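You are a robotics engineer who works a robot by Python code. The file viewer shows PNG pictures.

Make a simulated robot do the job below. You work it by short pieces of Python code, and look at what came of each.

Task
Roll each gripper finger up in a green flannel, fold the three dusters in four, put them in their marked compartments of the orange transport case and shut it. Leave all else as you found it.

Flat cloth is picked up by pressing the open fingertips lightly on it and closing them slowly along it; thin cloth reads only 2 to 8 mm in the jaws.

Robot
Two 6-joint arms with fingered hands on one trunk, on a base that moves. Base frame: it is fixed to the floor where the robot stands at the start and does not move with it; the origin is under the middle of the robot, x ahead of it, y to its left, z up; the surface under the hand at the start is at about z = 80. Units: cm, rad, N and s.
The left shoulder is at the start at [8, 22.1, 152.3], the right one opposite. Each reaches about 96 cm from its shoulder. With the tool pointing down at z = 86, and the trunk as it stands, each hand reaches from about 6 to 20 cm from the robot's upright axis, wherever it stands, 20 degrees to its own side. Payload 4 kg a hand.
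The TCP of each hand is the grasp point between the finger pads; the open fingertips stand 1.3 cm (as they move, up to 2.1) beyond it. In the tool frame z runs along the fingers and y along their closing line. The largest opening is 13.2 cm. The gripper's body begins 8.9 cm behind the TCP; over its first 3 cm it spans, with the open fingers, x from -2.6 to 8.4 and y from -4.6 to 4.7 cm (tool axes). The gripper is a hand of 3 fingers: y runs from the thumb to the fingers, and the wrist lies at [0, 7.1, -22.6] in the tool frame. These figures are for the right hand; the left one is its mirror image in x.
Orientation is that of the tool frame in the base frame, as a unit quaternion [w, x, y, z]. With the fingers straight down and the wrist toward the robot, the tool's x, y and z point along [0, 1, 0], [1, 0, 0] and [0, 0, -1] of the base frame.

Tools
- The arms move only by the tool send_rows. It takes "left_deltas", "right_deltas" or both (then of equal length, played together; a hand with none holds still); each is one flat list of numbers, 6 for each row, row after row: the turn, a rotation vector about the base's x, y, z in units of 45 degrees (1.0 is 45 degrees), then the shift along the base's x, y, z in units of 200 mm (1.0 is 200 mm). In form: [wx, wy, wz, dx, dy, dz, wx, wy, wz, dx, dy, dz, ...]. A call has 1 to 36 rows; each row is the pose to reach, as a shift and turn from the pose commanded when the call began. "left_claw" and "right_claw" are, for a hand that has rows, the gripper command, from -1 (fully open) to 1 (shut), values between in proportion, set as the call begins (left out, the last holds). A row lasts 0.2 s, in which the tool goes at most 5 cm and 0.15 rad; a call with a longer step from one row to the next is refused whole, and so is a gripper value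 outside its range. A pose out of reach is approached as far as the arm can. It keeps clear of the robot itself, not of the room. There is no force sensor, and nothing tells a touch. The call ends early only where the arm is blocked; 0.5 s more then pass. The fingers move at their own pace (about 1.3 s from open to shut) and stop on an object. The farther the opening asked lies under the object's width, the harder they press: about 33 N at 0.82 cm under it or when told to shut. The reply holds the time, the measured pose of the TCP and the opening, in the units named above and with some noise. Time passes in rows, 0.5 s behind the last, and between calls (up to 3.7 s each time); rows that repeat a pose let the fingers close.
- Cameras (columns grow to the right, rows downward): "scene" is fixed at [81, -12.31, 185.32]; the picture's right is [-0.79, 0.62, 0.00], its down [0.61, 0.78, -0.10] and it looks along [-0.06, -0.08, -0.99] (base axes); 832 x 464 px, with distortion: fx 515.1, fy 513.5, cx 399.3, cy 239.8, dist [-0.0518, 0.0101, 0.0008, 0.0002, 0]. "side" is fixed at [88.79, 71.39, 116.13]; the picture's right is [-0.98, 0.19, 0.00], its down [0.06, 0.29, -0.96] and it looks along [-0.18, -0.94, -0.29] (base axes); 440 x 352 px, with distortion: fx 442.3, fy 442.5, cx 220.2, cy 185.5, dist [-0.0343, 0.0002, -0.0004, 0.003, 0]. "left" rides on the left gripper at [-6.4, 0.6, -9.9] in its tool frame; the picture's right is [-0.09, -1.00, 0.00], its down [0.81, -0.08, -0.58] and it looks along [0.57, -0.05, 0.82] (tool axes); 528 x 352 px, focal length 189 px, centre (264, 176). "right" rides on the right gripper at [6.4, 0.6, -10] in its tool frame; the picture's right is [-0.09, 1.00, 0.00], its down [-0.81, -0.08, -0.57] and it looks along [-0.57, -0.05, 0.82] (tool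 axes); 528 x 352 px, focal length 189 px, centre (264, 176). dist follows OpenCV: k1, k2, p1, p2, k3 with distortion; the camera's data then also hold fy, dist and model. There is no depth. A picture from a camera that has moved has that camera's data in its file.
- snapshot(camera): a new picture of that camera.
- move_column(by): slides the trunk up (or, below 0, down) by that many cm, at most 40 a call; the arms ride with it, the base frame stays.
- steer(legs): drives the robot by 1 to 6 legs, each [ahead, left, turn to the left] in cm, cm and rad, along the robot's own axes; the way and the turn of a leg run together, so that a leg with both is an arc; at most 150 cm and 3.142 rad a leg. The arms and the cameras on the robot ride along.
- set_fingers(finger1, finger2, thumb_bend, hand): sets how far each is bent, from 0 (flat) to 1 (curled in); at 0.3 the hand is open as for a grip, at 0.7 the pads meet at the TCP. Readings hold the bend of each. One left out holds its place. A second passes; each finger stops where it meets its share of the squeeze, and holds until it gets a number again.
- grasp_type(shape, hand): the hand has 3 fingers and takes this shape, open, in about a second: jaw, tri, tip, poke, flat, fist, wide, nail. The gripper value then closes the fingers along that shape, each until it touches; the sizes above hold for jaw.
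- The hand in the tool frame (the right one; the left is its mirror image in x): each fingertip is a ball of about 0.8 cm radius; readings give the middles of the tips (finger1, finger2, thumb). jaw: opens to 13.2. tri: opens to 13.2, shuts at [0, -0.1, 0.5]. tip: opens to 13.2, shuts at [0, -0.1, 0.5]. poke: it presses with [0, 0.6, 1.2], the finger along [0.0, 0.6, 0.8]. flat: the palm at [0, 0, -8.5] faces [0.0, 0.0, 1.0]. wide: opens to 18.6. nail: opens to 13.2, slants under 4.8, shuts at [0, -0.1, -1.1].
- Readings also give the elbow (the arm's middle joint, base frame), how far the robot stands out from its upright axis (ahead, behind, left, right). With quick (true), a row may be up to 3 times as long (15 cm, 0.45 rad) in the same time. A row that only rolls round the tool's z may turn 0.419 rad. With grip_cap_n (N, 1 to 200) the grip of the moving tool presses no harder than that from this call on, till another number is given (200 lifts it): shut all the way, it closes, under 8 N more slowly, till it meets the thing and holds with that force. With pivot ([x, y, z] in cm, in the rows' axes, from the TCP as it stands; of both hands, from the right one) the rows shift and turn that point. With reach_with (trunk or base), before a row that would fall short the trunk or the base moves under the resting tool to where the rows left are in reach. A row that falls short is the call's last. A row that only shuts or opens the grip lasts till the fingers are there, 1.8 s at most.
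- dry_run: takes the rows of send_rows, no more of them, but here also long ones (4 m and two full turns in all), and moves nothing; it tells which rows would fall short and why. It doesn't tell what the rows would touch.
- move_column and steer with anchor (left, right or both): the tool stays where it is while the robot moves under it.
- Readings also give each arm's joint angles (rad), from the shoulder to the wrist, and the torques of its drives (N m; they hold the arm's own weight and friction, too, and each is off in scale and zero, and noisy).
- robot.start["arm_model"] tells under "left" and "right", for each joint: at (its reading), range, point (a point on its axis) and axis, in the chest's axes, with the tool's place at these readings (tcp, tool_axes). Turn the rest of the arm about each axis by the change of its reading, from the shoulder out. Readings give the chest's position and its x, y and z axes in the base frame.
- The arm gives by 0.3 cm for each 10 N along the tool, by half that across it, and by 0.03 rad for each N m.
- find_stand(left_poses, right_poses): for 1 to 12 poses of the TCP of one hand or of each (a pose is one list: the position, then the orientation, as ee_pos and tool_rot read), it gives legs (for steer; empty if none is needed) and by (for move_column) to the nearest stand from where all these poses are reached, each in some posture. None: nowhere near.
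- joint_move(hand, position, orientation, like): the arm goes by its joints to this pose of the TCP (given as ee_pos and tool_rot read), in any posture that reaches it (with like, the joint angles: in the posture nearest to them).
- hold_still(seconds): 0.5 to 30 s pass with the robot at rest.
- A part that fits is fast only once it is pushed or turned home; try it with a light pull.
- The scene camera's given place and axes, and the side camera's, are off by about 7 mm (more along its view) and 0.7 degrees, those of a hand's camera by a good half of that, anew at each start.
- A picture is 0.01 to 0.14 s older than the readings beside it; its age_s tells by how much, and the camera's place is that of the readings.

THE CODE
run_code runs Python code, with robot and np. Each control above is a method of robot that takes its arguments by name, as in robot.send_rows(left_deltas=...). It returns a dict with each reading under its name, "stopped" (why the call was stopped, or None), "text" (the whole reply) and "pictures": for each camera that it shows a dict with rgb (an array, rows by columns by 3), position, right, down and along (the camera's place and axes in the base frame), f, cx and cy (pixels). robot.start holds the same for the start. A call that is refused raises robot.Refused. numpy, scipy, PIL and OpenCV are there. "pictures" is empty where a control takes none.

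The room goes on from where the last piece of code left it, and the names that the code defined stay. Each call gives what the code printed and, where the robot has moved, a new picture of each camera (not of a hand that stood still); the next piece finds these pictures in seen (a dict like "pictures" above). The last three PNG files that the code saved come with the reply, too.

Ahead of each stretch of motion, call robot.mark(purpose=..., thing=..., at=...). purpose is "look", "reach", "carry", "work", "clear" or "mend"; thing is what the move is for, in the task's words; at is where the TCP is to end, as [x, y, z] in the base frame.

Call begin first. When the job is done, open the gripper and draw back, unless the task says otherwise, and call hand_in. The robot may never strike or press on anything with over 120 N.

Request:
begin()

```text
The code runs in /workdir/runs/start0.
t: 0.0
left_ee_pos: [60.1, 22.01, 90.28]
left_tool_rot: [0.0, 0.707, 0.707, 0.0]
left_finger_gap: 13.19
left_shape: jaw
left_bend: [0.3, 0.3, 0.3]
left_fingertips: [[-1.27, 7.38, 0.49], [1.24, 7.45, 0.5], [0.0, -7.45, 0.41]]
left_joint angles: [0.0, 0.684, 0.0, 0.625, 0.0, -2.005, 0.0]
left_joint torques: [0.33, 13.81, -0.05, 10.26, 0.2, -0.38, 0.23]
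left_elbow: [34.9, 22.18, 125.62]
right_ee_pos: [55.62, -41.41, 90.51]
right_tool_rot: [-0.001, 0.707, 0.707, -0.002]
right_finger_gap: 13.2
right_shape: jaw
right_bend: [0.3, 0.3, 0.3]
right_fingertips: [[1.2, 7.43, 0.49], [-1.11, 7.45, 0.47], [-0.01, -7.59, 0.36]]
right_joint angles: [0.34, 0.628, 0.0, 0.728, -0.239, -2.012, -0.368]
right_joint torques: [-1.12, 20.01, -0.47, 3.59, -0.13, -0.55, 0.09]
right_elbow: [31.86, -30.32, 124.19]
trunk travel left (down, up): [-77.6, 6.4]
robot x, y, heading: [-0.25, -0.42, -0.002]
stands out: [72.6, 29.0, 29.2, 46.5]
chest position: [0.53, -0.12, 152.28]
chest axes: [[1.0, 0.0, -0.0034], [0.0, 1.0, 0.0005], [0.0034, -0.0005, 1.0]]
at 0 s; pictures: scene, right, left, side
```

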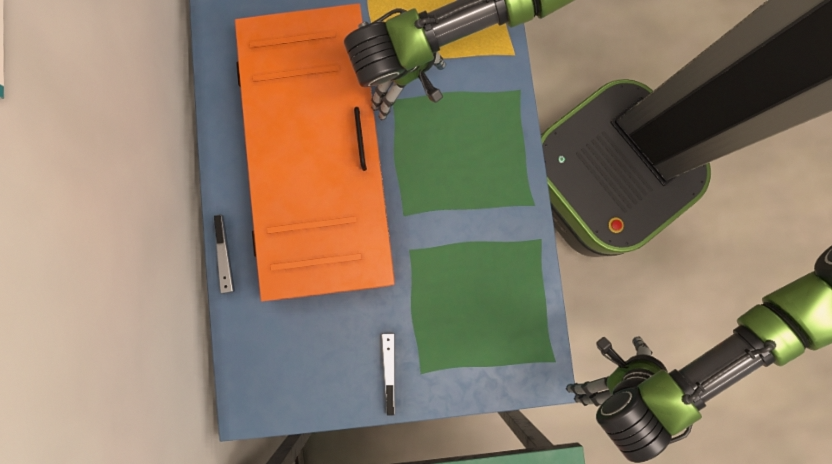

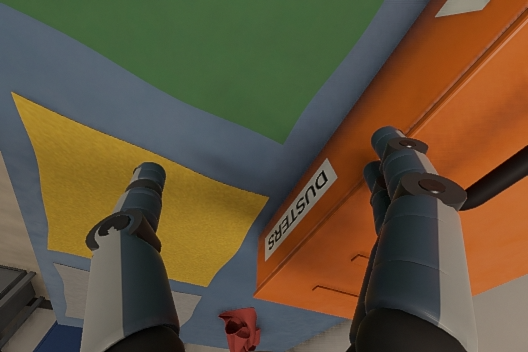

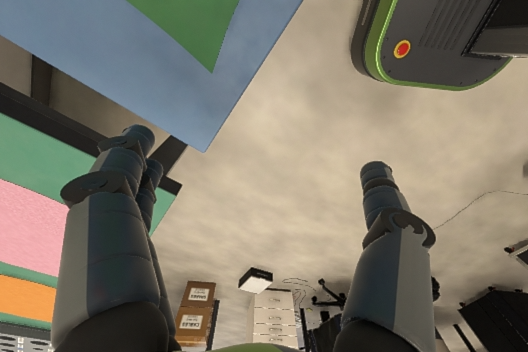

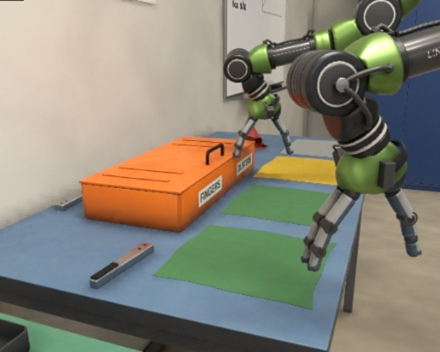

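```python
import numpy as np, cv2
from PIL import Image
S=robot.start
print(S.keys())
for k,v in S['pictures'].items():
    print(k,{a:(b if a!='rgb' else b.shape) for a,b in v.items()})
print(S['arm_model'])
def save(p,name,scale=2,box=None):
    im=Image.fromarray(p['rgb'] if isinstance(p,dict) else p)
    if box: im=im.crop(box)
    im=im.resize((int(im.width*scale),int(im.height*scale)),Image.LANCZOS); im.save(name)
save(S['pictures']['scene'],'a.png',2)
save(S['pictures']['side'],'b.png',3)
save(S['pictures']['right'],'c.png',3)
```

```text
dict_keys(['stopped', 'text', 't', 'left_ee_pos', 'left_tool_rot', 'left_finger_gap', 'left_shape', 'left_bend', 'left_fingertips', 'left_joint angles', 'left_joint torques', 'left_elbow', 'right_ee_pos', 'right_tool_rot', 'right_finger_gap', 'right_shape', 'right_bend', 'right_fingertips', 'right_joint angles', 'right_joint torques', 'right_elbow', 'trunk travel left (down, up)', 'robot x, y, heading', 'stands out', 'chest position', 'chest axes', 'pictures', 'arm_model'])
scene {'position': array([ 81.  , -12.31, 185.32]), 'right': array([-0.7868,  0.6172,  0.    ]), 'down': array([ 0.6139,  0.7827, -0.1026]), 'along': array([-0.0633, -0.0807, -0.9947]), 'f': 515.1, 'cx': 399.3, 'cy': 239.8, 'fy': 513.5, 'dist': array([-0.0518,  0.0101,  0.0008,  0.0002,  0.    ]), 'model': 'radial', 'age_s': 0.076, 'rgb': (464, 832, 3)}
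right {'position': array([ 56.36, -35.06, 100.29]), 'right': array([ 0.9957, -0.0923,  0.0012]), 'down': array([-0.0762, -0.8151,  0.5743]), 'along': array([-0.052 , -0.5719, -0.8187]), 'f': 189.2, 'cx': 264.0, 'cy': 176.0, 'age_s': 0.026, 'rgb': (352, 528, 3)}
left {'position': array([ 60.49,  15.51, 100.43]), 'right': array([-0.9959, -0.0903, -0.0012]), 'down': array([-0.0745,  0.8141,  0.5759]), 'along': array([-0.0511,  0.5736, -0.8175]), 'f': 189.2, 'cx': 264.0, 'cy': 176.0, 'age_s': 0.052, 'rgb': (352, 528, 3)}
side {'position': array([ 88.79,  71.39, 116.13]), 'right': array([-0.9813,  0.1924,  0.    ]), 'down': array([ 0.0562,  0.2868, -0.9564]), 'along': array([-0.184 , -0.9385, -0.2922]), 'f': 442.3, 'cx': 220.2, 'cy': 185.5, 'fy': 442.5, 'dist': array([-0.0343,  0.0002, -0.0004,  0.003 ,  0.    ]), 'model': 'radial', 'age_s': 0.088, 'rgb': (352, 440, 3)}
{'left': {'at': [0.0, 0.68504, 0.0, 0.62448, -0.00017, -2.00521, -0.00035], 'range': [[-1.8675, 1.8675], [-1.15192, 2.16421], [0.0, 0.0], [0.03491, 2.56563], [-2.86234, 2.86234], [-2.00713, 2.00713], [-3.00197, 3.00197]], 'point': [[7.44, 22.17, 10.39], [7.47, 22.17, 0.03], [14.62, 22.16, -8.66], [34.23, 22.15, -26.52], [43.84, 22.15, -32.98], [66.33, 22.14, -38.91], [61.86, 22.14, -44.3]], 'axis': [[-0.0034, 0.0005, 1.0], [-0.0001, -1.0, 0.0005], [0.0, 0.0, 0.0], [-0.0001, -1.0, 0.0005], [-0.9669, 0.0002, 0.255], [-0.0001, -1.0, 0.0003], [0.6383, 0.0002, 0.7698]], 'slides': [False, False, False, False, False, False, False], 'tcp': [59.39, 22.13, -61.51], 'tool_axes': [[0.0004, 1.0, -0.0006], [1.0, -0.0004, 0.0058], [0.0058, -0.0006, -1.0]]}, 'right': {'at': [0.34034, 0.62884, 0.0, 0.72763, -0.23894, -2.01236, -0.36914], 'range': [[-1.8675, 1.8675], [-1.15192, 2.16421], [0.0, 0.0], [0.03491, 2.56563], [-2.86234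, 2.86234], [-2.00713, 2.00713], [-3.00197, 3.00197]], 'point': [[7.44, -21.99, 10.41], [7.47, -22.0, 0.05], [13.74, -24.21, -9.02], [31.26, -30.4, -27.95], [40.6, -33.71, -33.95], [62.04, -41.3, -38.82], [57.57, -41.3, -44.21]], 'axis': [[0.0034, -0.0005, -1.0], [-0.3338, -0.9426, -0.0006], [0.0, 0.0, 0.0], [-0.3338, -0.9426, -0.0006], [0.9218, -0.3263, -0.2092], [-0.2777, -0.9325, 0.2307], [-0.6384, -0.0003, -0.7697]], 'slides': [False, False, False, False, False, False, False], 'tcp': [55.1, -41.31, -61.42], 'tool_axes': [[0.0001, 1.0, -0.0005], [1.0, -0.0001, 0.0057], [0.0057, -0.0005, -1.0]]}}
at 0 s; pictures: a.png, b.png, c.png
```

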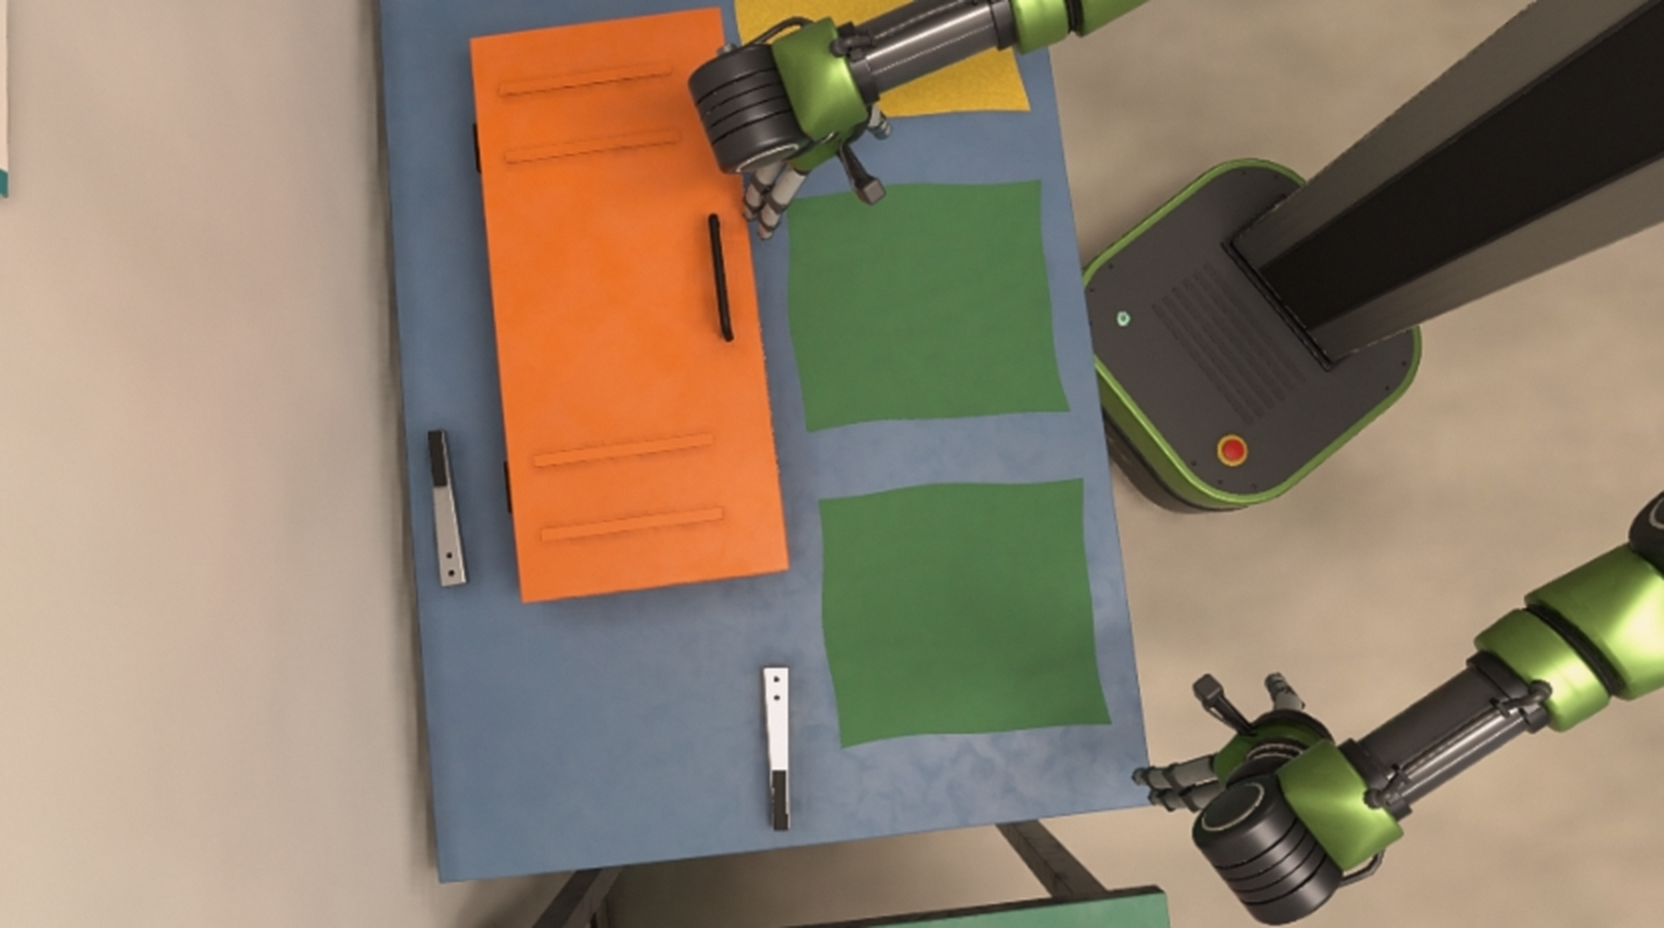

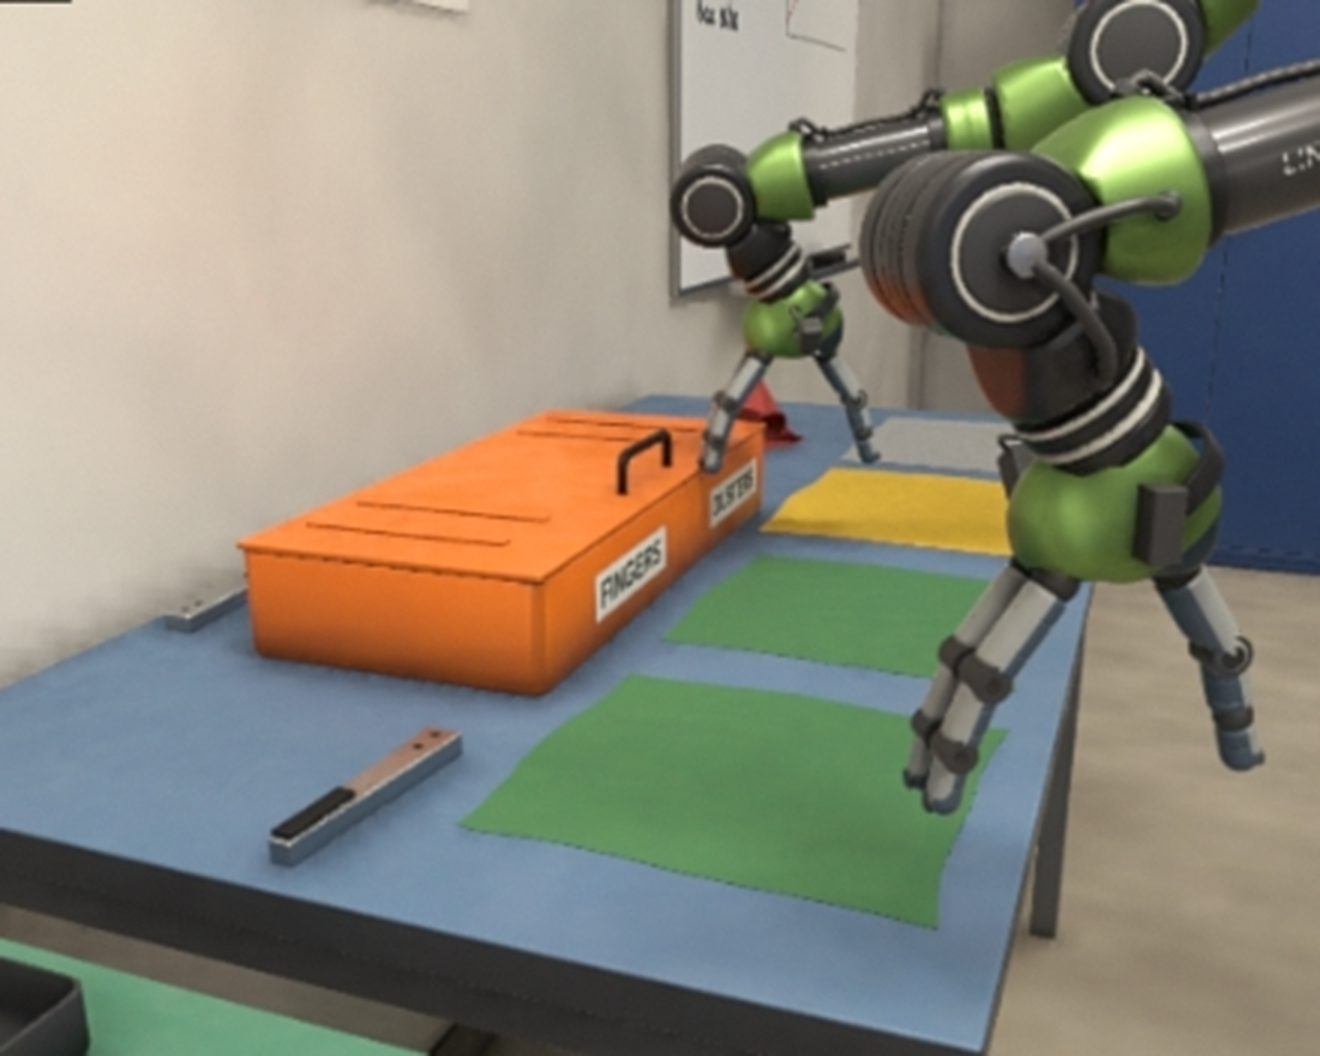

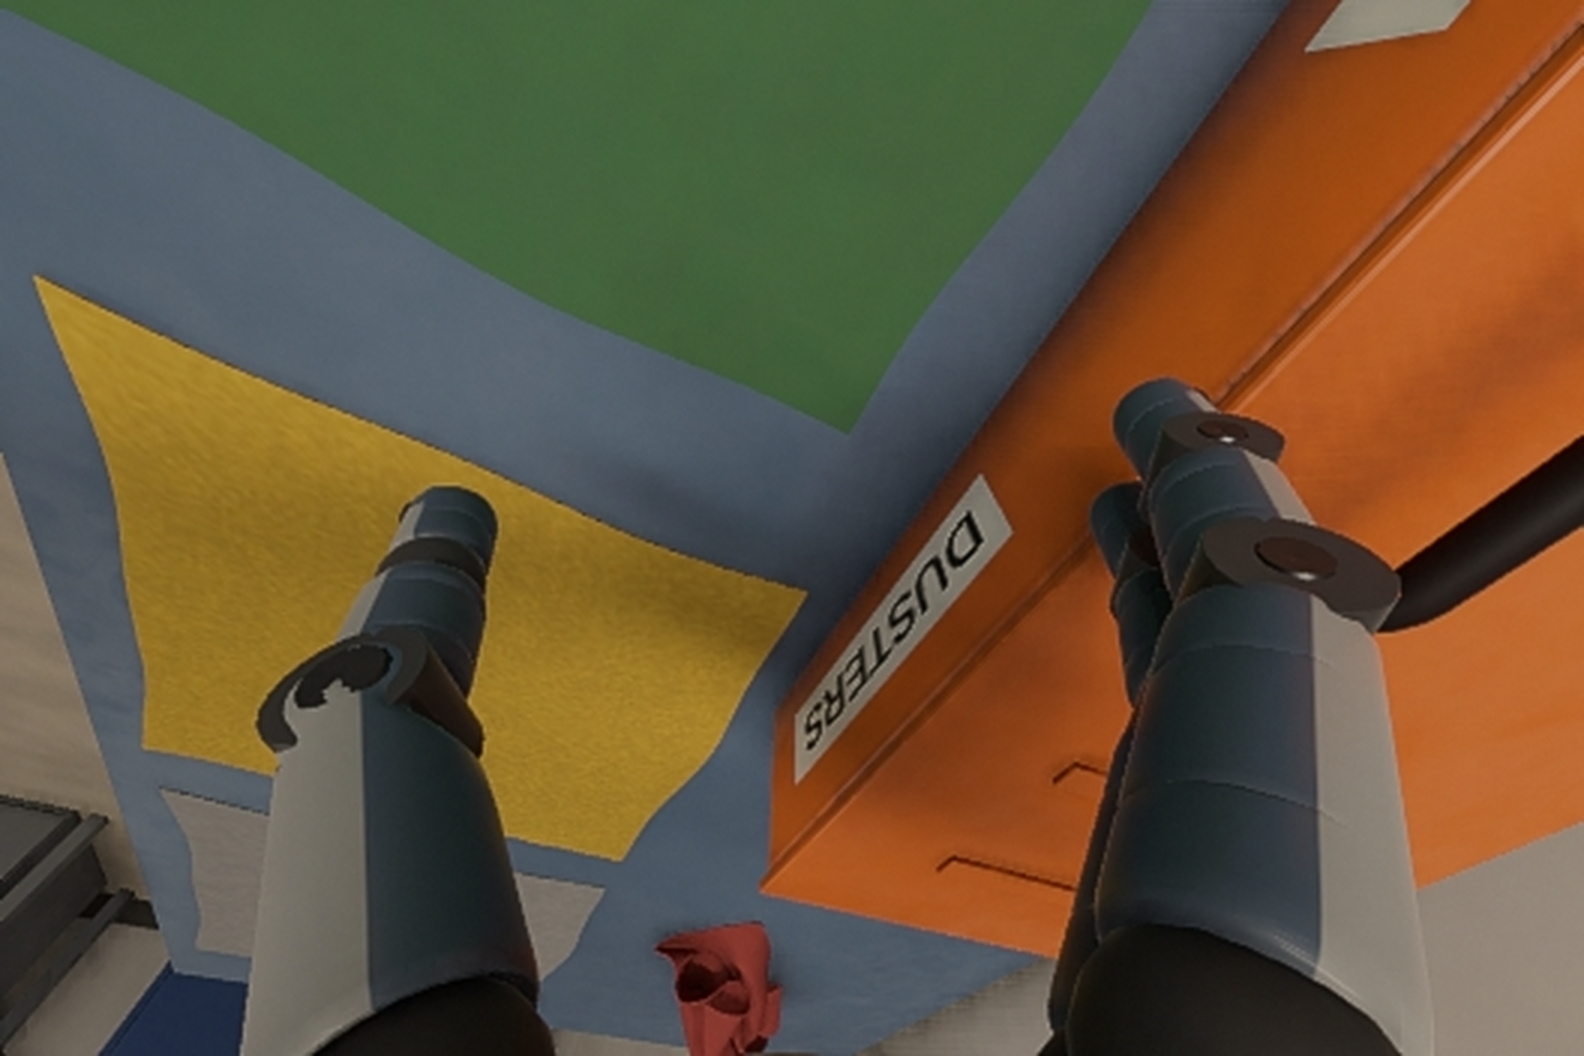

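```python
from scipy.spatial.transform import Rotation as Rot
def ray(p,u,v):
    fx=p['f']; fy=p.get('fy',fx)
    if 'dist' in p and p['dist'] is not None:
        K=np.array([[fx,0,p['cx']],[0,fy,p['cy']],[0,0,1.]])
        x,y=cv2.undistortPoints(np.array([[[u,v]]],float),K,np.array(p['dist'],float))[0,0]
    else: x,y=(u-p['cx'])/fx,(v-p['cy'])/fy
    d=x*np.array(p['right'])+y*np.array(p['down'])+np.array(p['along'])
    return np.array(p['position'],float),d/np.linalg.norm(d)
def hit(p,u,v,z=80):
    o,d=ray(p,u,v); return o+d*(z-o[2])/d[2]
def proj(p,P):
    P=np.atleast_2d(P)-np.array(p['position'])
    c=np.stack([P@p['right'],P@p['down'],P@p['along']],1)
    x=c[:,0]/c[:,2]; y=c[:,1]/c[:,2]
    if 'dist' in p and p['dist'] is not None:
        k1,k2,p1,p2,k3=p['dist']; r=x*x+y*y; f=1+k1*r+k2*r*r+k3*r**3
        x,y=x*f+2*p1*x*y+p2*(r+2*x*x), y*f+p1*(r+2*y*y)+2*p2*x*y
    return np.stack([p['cx']+p['f']*x,p['cy']+p.get('fy',p['f'])*y],1)
def tri(obs):
    A=np.zeros((3,3));b=np.zeros(3);rs=[]
    for p,u,v in obs:
        o,d=ray(p,u,v);M=np.eye(3)-np.outer(d,d);A+=M;b+=M@o;rs.append((o,M))
    X=np.linalg.solve(A,b)
    return X,[round(float(np.linalg.norm(M@(X-o))),2) for o,M in rs]
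np.set_printoptions(precision=2,suppress=True,linewidth=150)
P0=S['pictures'];sc,sd,rc,lc=P0['scene'],P0['side'],P0['right'],P0['left']
pts={'g1 far-left':[(sc,842/2,747/2),(sd,462/3,824/3)],
'g1 near-left':[(sc,1111/2,723/2),(sd,937/3,927/3),(lc,213,73)],
'g1 far-right':[(sc,820/2,499/2),(sd,631/3,674/3)],
'g1 near-right':[(sc,1083/2,479/2),(sd,1007/3,731/3)],
'g2 far-left':[(sc,808/2,431/2),(sd,665/3,638/3)],
'g2 far-right':[(sc,789/2,199/2),(sd,758/3,555/3),(rc,848/3,434/3)],
'y near-left':[(sc,1030/2,110/2),(rc,35/3,275/3)],
'y far-left':[(sd,760/3,531/3),(rc,807/3,592/3)],
'y far-right':[(sd,829/3,468/3),(rc,622/3,860/3)],
'table corner':[(sc,1150/2,805/2),(sd,984/3,1050/3),(lc,205,152)],
'lid near-left':[(sc,788/2,569/2),(sd,541/3,580/3)],
'lid far-left':[(sc,523/2,602/2),(sd,238/3,545/3)],
'lid near-right':[(sc,720/2,8/2),(sd,766/3,423/3),(rc,761/3,889/3)],
'lid far-right':[(sc,471/2,39/2),(sd,545/3,411/3)],
'handle L':[(sc,729/2,337/2),(sd,624/3,452/3)],
'handle R':[(sc,714/2,217/2),(sd,666/3,432/3)],
}
for k,o in pts.items(): print(k,*tri(o))
for n,(u,v) in {'tc near-left':(1150,805),'tc far-left':(440,882),'far edge':(381,0),'near edge':(1050,50),'f1 a':(776,668),'f1 b':(781,829),'f2 a':(453,584),'f2 b':(436,431)}.items(): print(n,hit(sc,u/2,v/2,80))
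save(lc,'c.png',3)
```

```text
g1 far-left [87.25  3.19 79.74] [0.34, 0.34]
g1 near-left [64.85 18.29 79.91] [0.17, 0.25, 0.31]
g1 far-right [ 73.63 -17.93  79.43] [0.14, 0.14]
g1 near-right [51.06 -2.76 79.67] [0.01, 0.01]
g2 far-left [ 70.04 -24.22  79.66] [0.34, 0.34]
g2 far-right [ 56.93 -45.05  79.72] [0.46, 0.42, 0.76]
y near-left [ 29.42 -37.05  78.89] [0.3, 0.3]
y far-left [ 54.86 -52.88  79.74] [0.63, 0.63]
y far-right [ 38.48 -80.23  78.95] [0.4, 0.4]
table corner [66.58 27.19 79.61] [0.26, 0.44, 0.2]
lid near-left [ 80.56 -14.11  88.34] [0.27, 0.27]
lid far-left [101.94 -27.05  88.33] [0.39, 0.39]
lid near-right [ 51.78 -62.41  88.75] [0.15, 0.58, 0.67]
lid far-right [ 73.17 -75.82  88.19] [0.02, 0.02]
handle L [ 71.57 -34.17  92.43] [0.39, 0.39]
handle R [ 65.76 -44.41  91.81] [0.17, 0.17]
tc near-left [66.85 26.89 80.  ]
tc far-left [127.58 -11.07  80.  ]
far edge [ 77.6  -91.29  80.  ]
near edge [ 23.66 -41.09  80.  ]
f1 a [87.94 -7.17 80.  ]
f1 b [97.38  5.72 80.  ]
f2 a [108.77 -34.22  80.  ]
f2 b [100.81 -48.15  80.  ]
at 0 s; pictures: c.png
```

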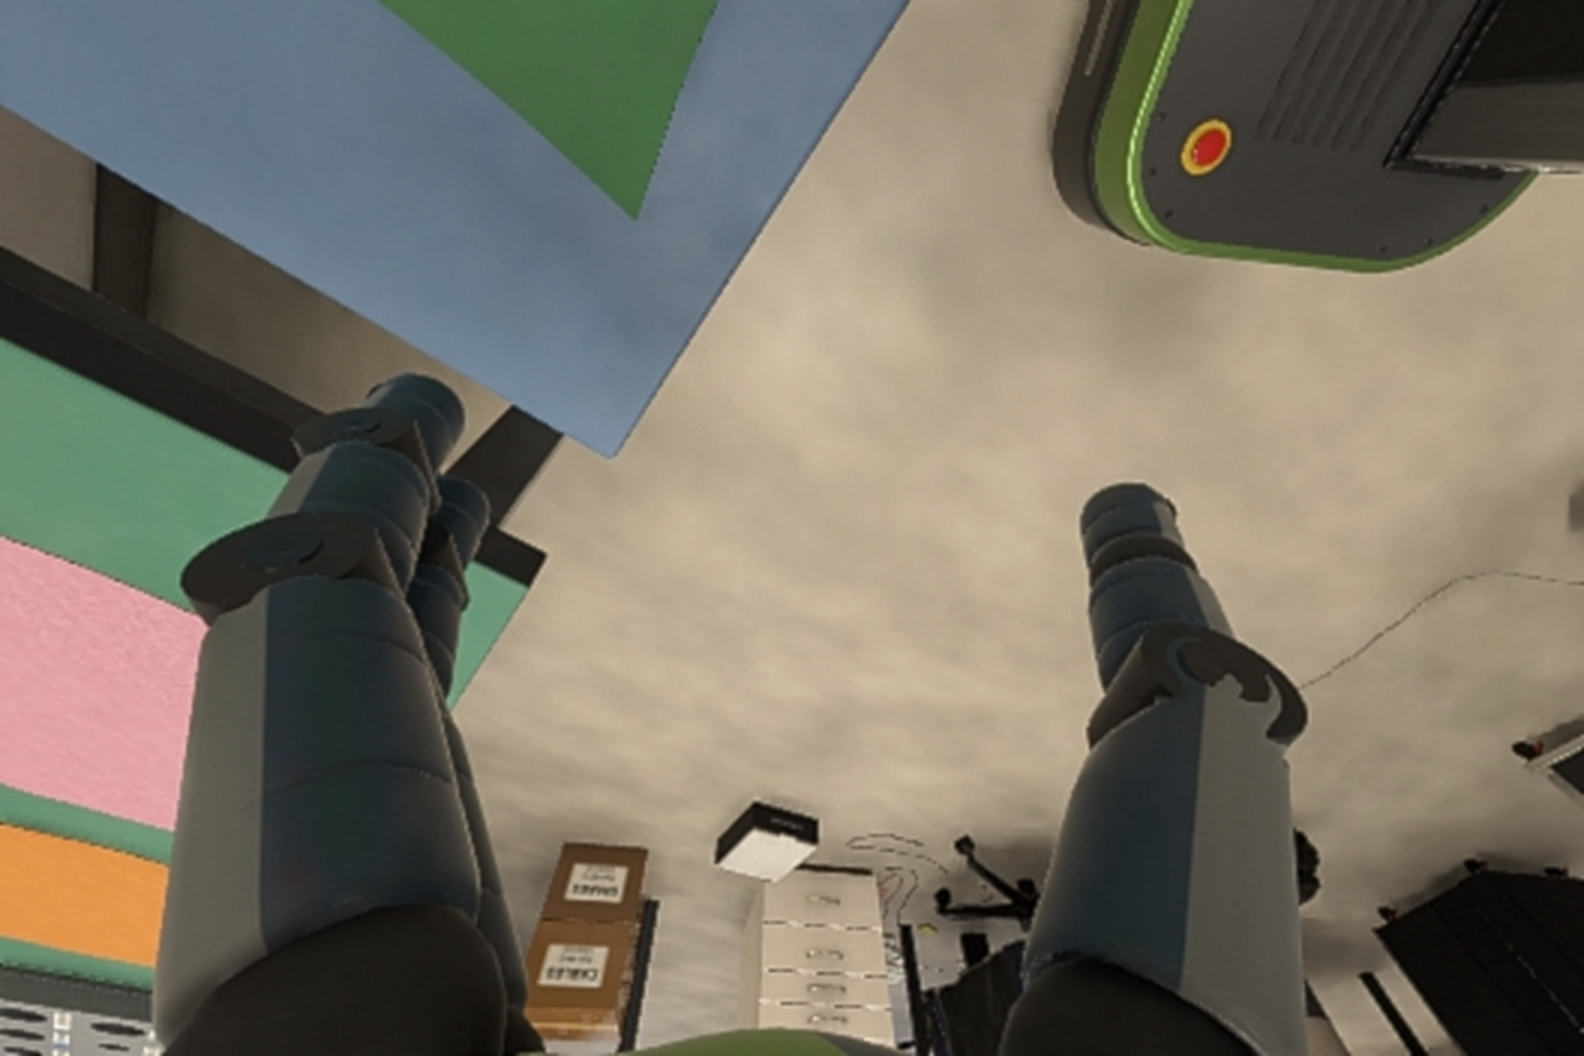

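```python
TH=np.radians(-32.3)
U=np.array([np.cos(TH),np.sin(TH),0]);V=np.array([-np.sin(TH),np.cos(TH),0]);Z=np.array([0,0,1.])
RT=np.stack([U,V,Z],1)   # table axes -> base
def W(p): return RT@np.array(p,float)
def T(p): return RT.T@np.array(p,float)
def ortho(p,u0,u1,v0,v1,z=79.7,s=6,grid=10):
    us=np.arange(u1,u0,-1/s);vs=np.arange(v1,v0,-1/s)
    UU,VV=np.meshgrid(us,vs,indexing='ij')
    P=UU[...,None]*U+VV[...,None]*V+z*Z
    Pf=P.reshape(-1,3)
    q=proj(p,Pf)
    D=(Pf-p['position']);dz=D@p['along']
    bad=(dz<1)|((np.hypot(D@p['right'],D@p['down'])/np.maximum(dz,1e-3))>(1.3 if 'dist' in p else 5))
    q[bad]=-10
    q=q.reshape(*UU.shape,2).astype(np.float32)
    im=cv2.remap(np.ascontiguousarray(p['rgb']),q[...,0],q[...,1],cv2.INTER_CUBIC)
    if grid:
        ov=im.copy()
        for u in np.arange(np.ceil(u0/grid)*grid,u1,grid):
            y=int(round((u1-u)*s));cv2.line(ov,(0,y),(im.shape[1],y),(255,255,255),1)
        for v in np.arange(np.ceil(v0/grid)*grid,v1,grid):
            x=int(round((v1-v)*s));cv2.line(ov,(x,0),(x,im.shape[0]),(255,255,255),1)
        im=cv2.addWeighted(ov,0.25,im,0.75,0)
        for u in np.arange(np.ceil(u0/grid)*grid,u1,grid):
            y=int(round((u1-u)*s));cv2.putText(im,'%g'%u,(2,y-2),0,0.45,(255,255,0),1)
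        for v in np.arange(np.ceil(v0/grid)*grid,v1,grid):
            x=int(round((v1-v)*s));cv2.putText(im,'%g'%v,(x+2,12),0,0.45,(0,255,255),1)
    return im
for k,o in pts.items(): print(k,T(tri(o)[0]))
Image.fromarray(ortho(sc,20,130,-60,90,s=9)).save('a.png')
Image.fromarray(np.vstack([ortho(rc,20,130,-150,20,s=7),ortho(sd,20,130,-150,20,s=7)])).save('b.png')
Image.fromarray(np.vstack([ortho(lc,20,130,30,200,s=7)])).save('c.png')
```

```text
g1 far-left [72.05 49.31 79.74]
g1 near-left [45.04 50.11 79.91]
g1 far-right [71.82 24.19 79.43]
g1 near-right [44.64 24.95 79.67]
g2 far-left [72.15 16.95 79.66]
g2 far-right [72.19 -7.66 79.72]
y near-left [ 44.67 -15.59  78.89]
y far-left [ 74.62 -15.38  79.74]
y far-right [ 75.39 -47.25  78.95]
table corner [41.74 58.56 79.61]
lid near-left [75.64 31.12 88.34]
lid far-left [100.62  31.61  88.33]
lid near-right [ 77.12 -25.09  88.75]
lid far-right [102.37 -24.99  88.19]
handle L [78.75  9.36 92.43]
handle R [79.31 -2.39 91.81]
at 0 s; pictures: a.png, b.png, c.png
```

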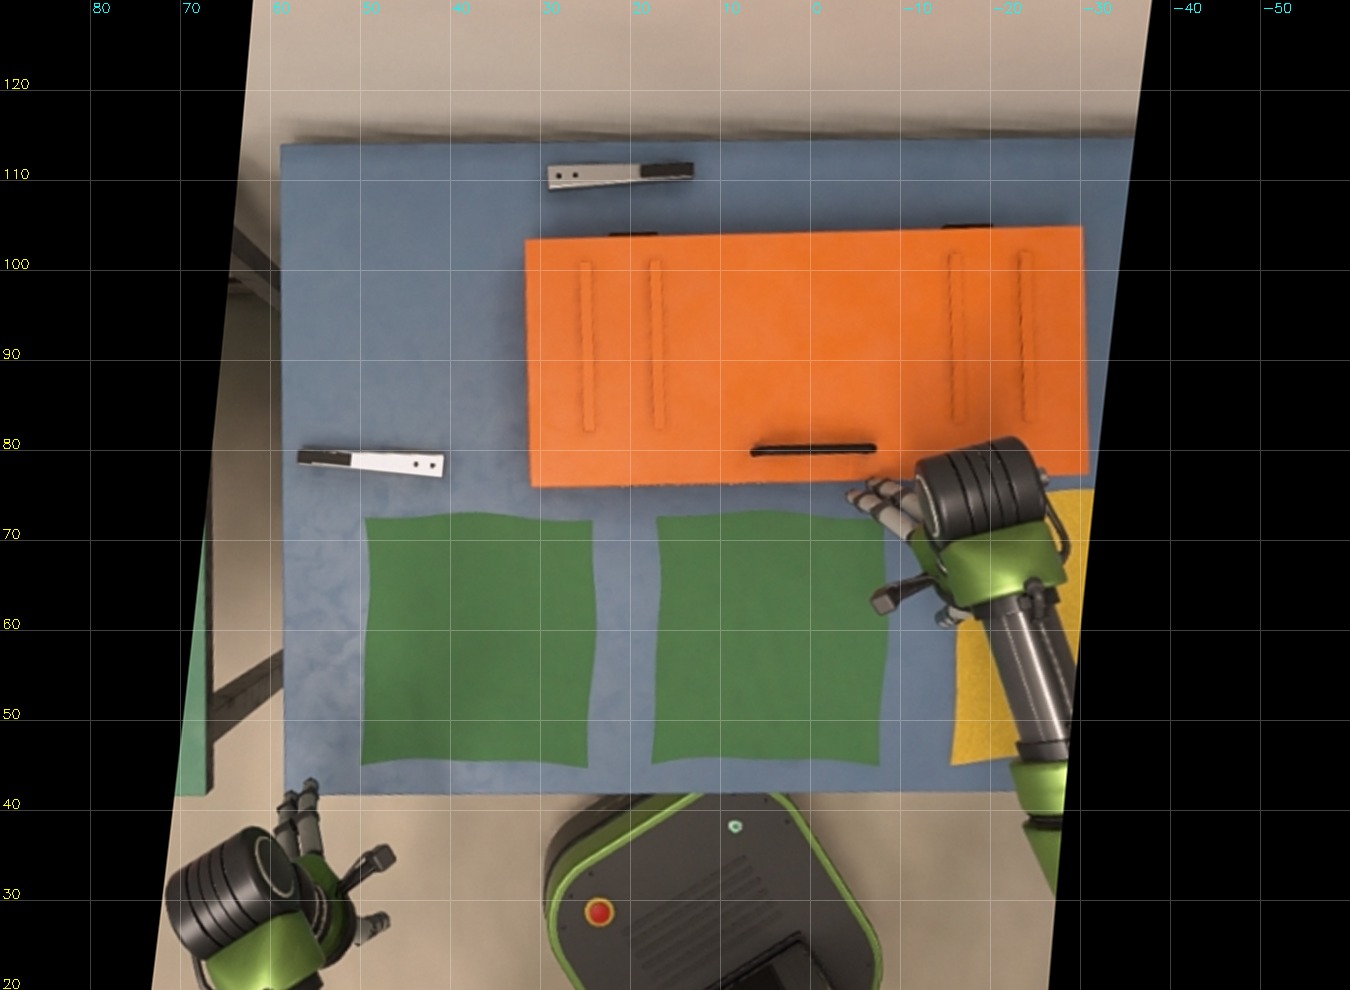

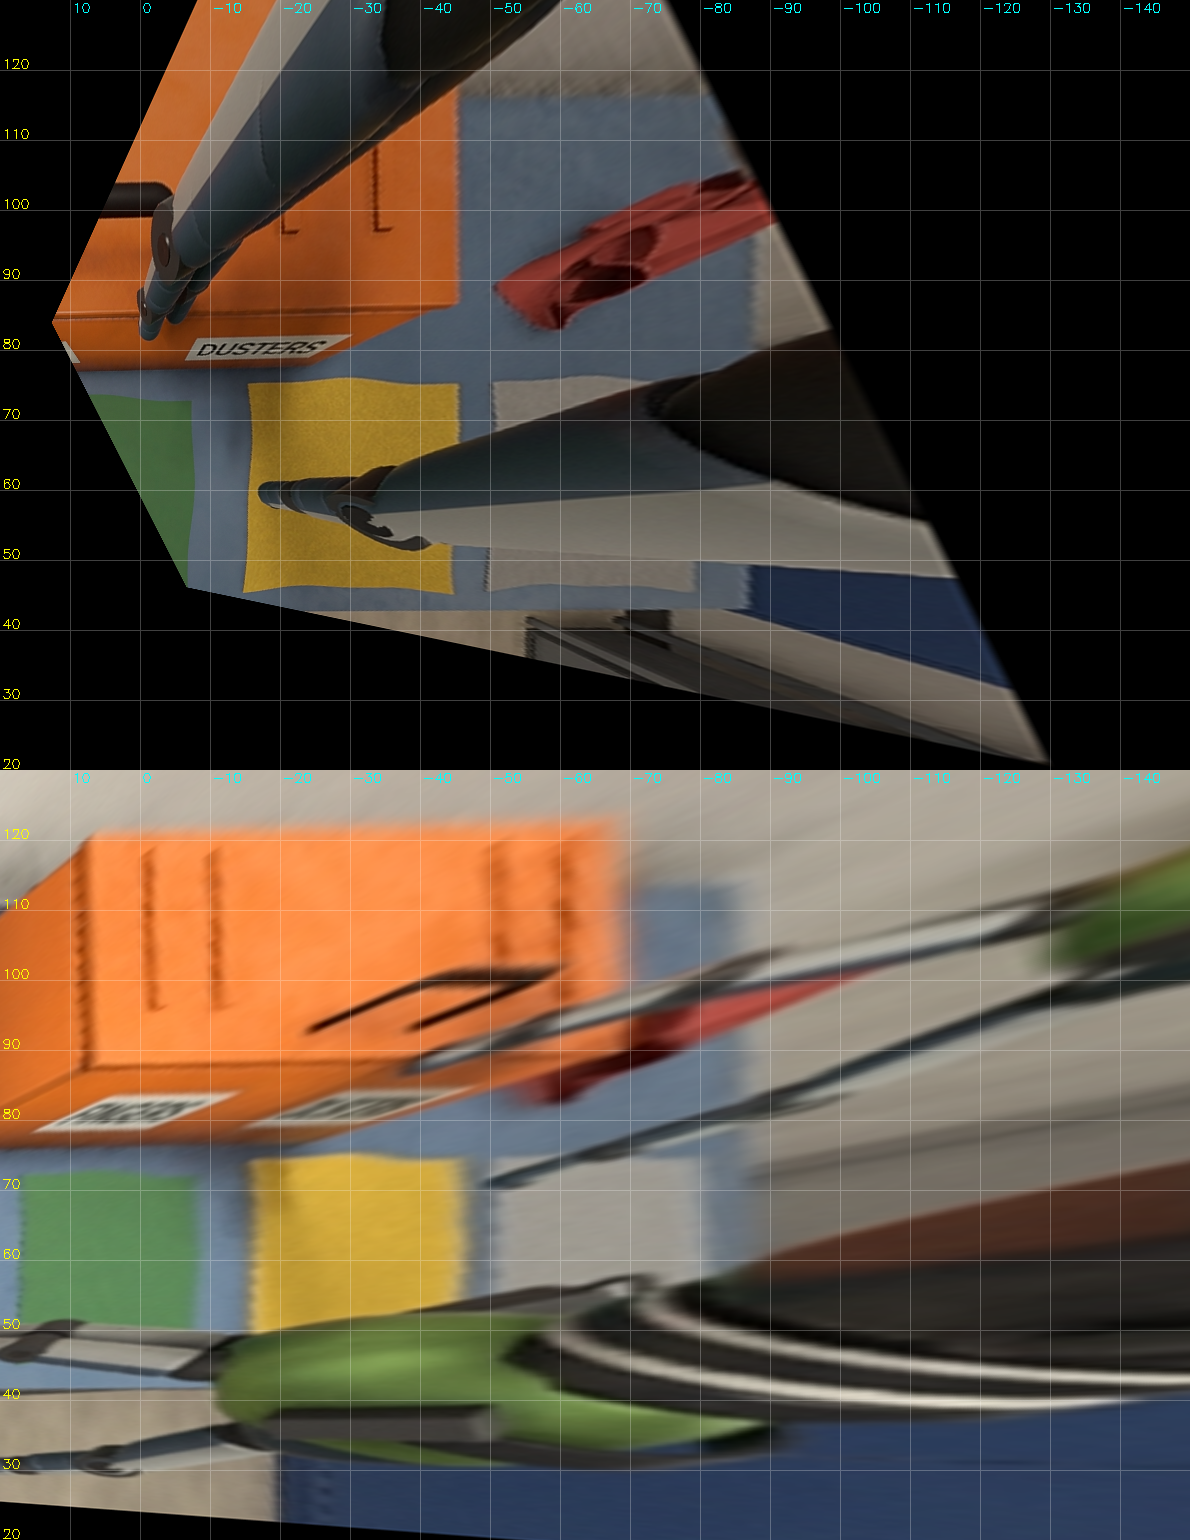

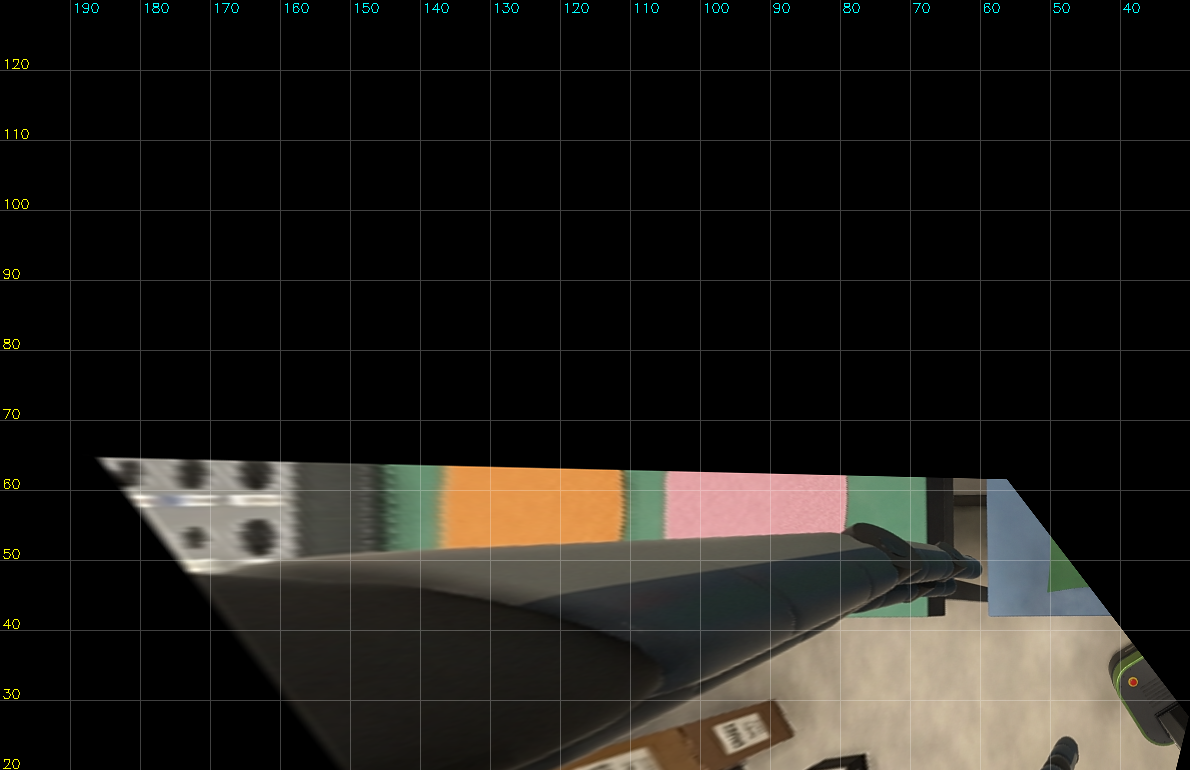

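```python
def snap(c,n=1):
    ps=[robot.snapshot(camera=c)['pictures'][c] for i in range(n)]
    p=dict(ps[-1]); p['rgb']=np.mean([q['rgb'] for q in ps],0).round().astype(np.uint8); return p
r4=snap('right',4);l4=snap('left',4);s4=snap('side',4)
save(r4,'a.png',6,(20,200,300,352))
save(l4,'b.png',7,(0,100,200,352))
save(s4,'c.png',8,(200,110,350,230))
```

```text
at 0 s; pictures: a.png, b.png, c.png
```

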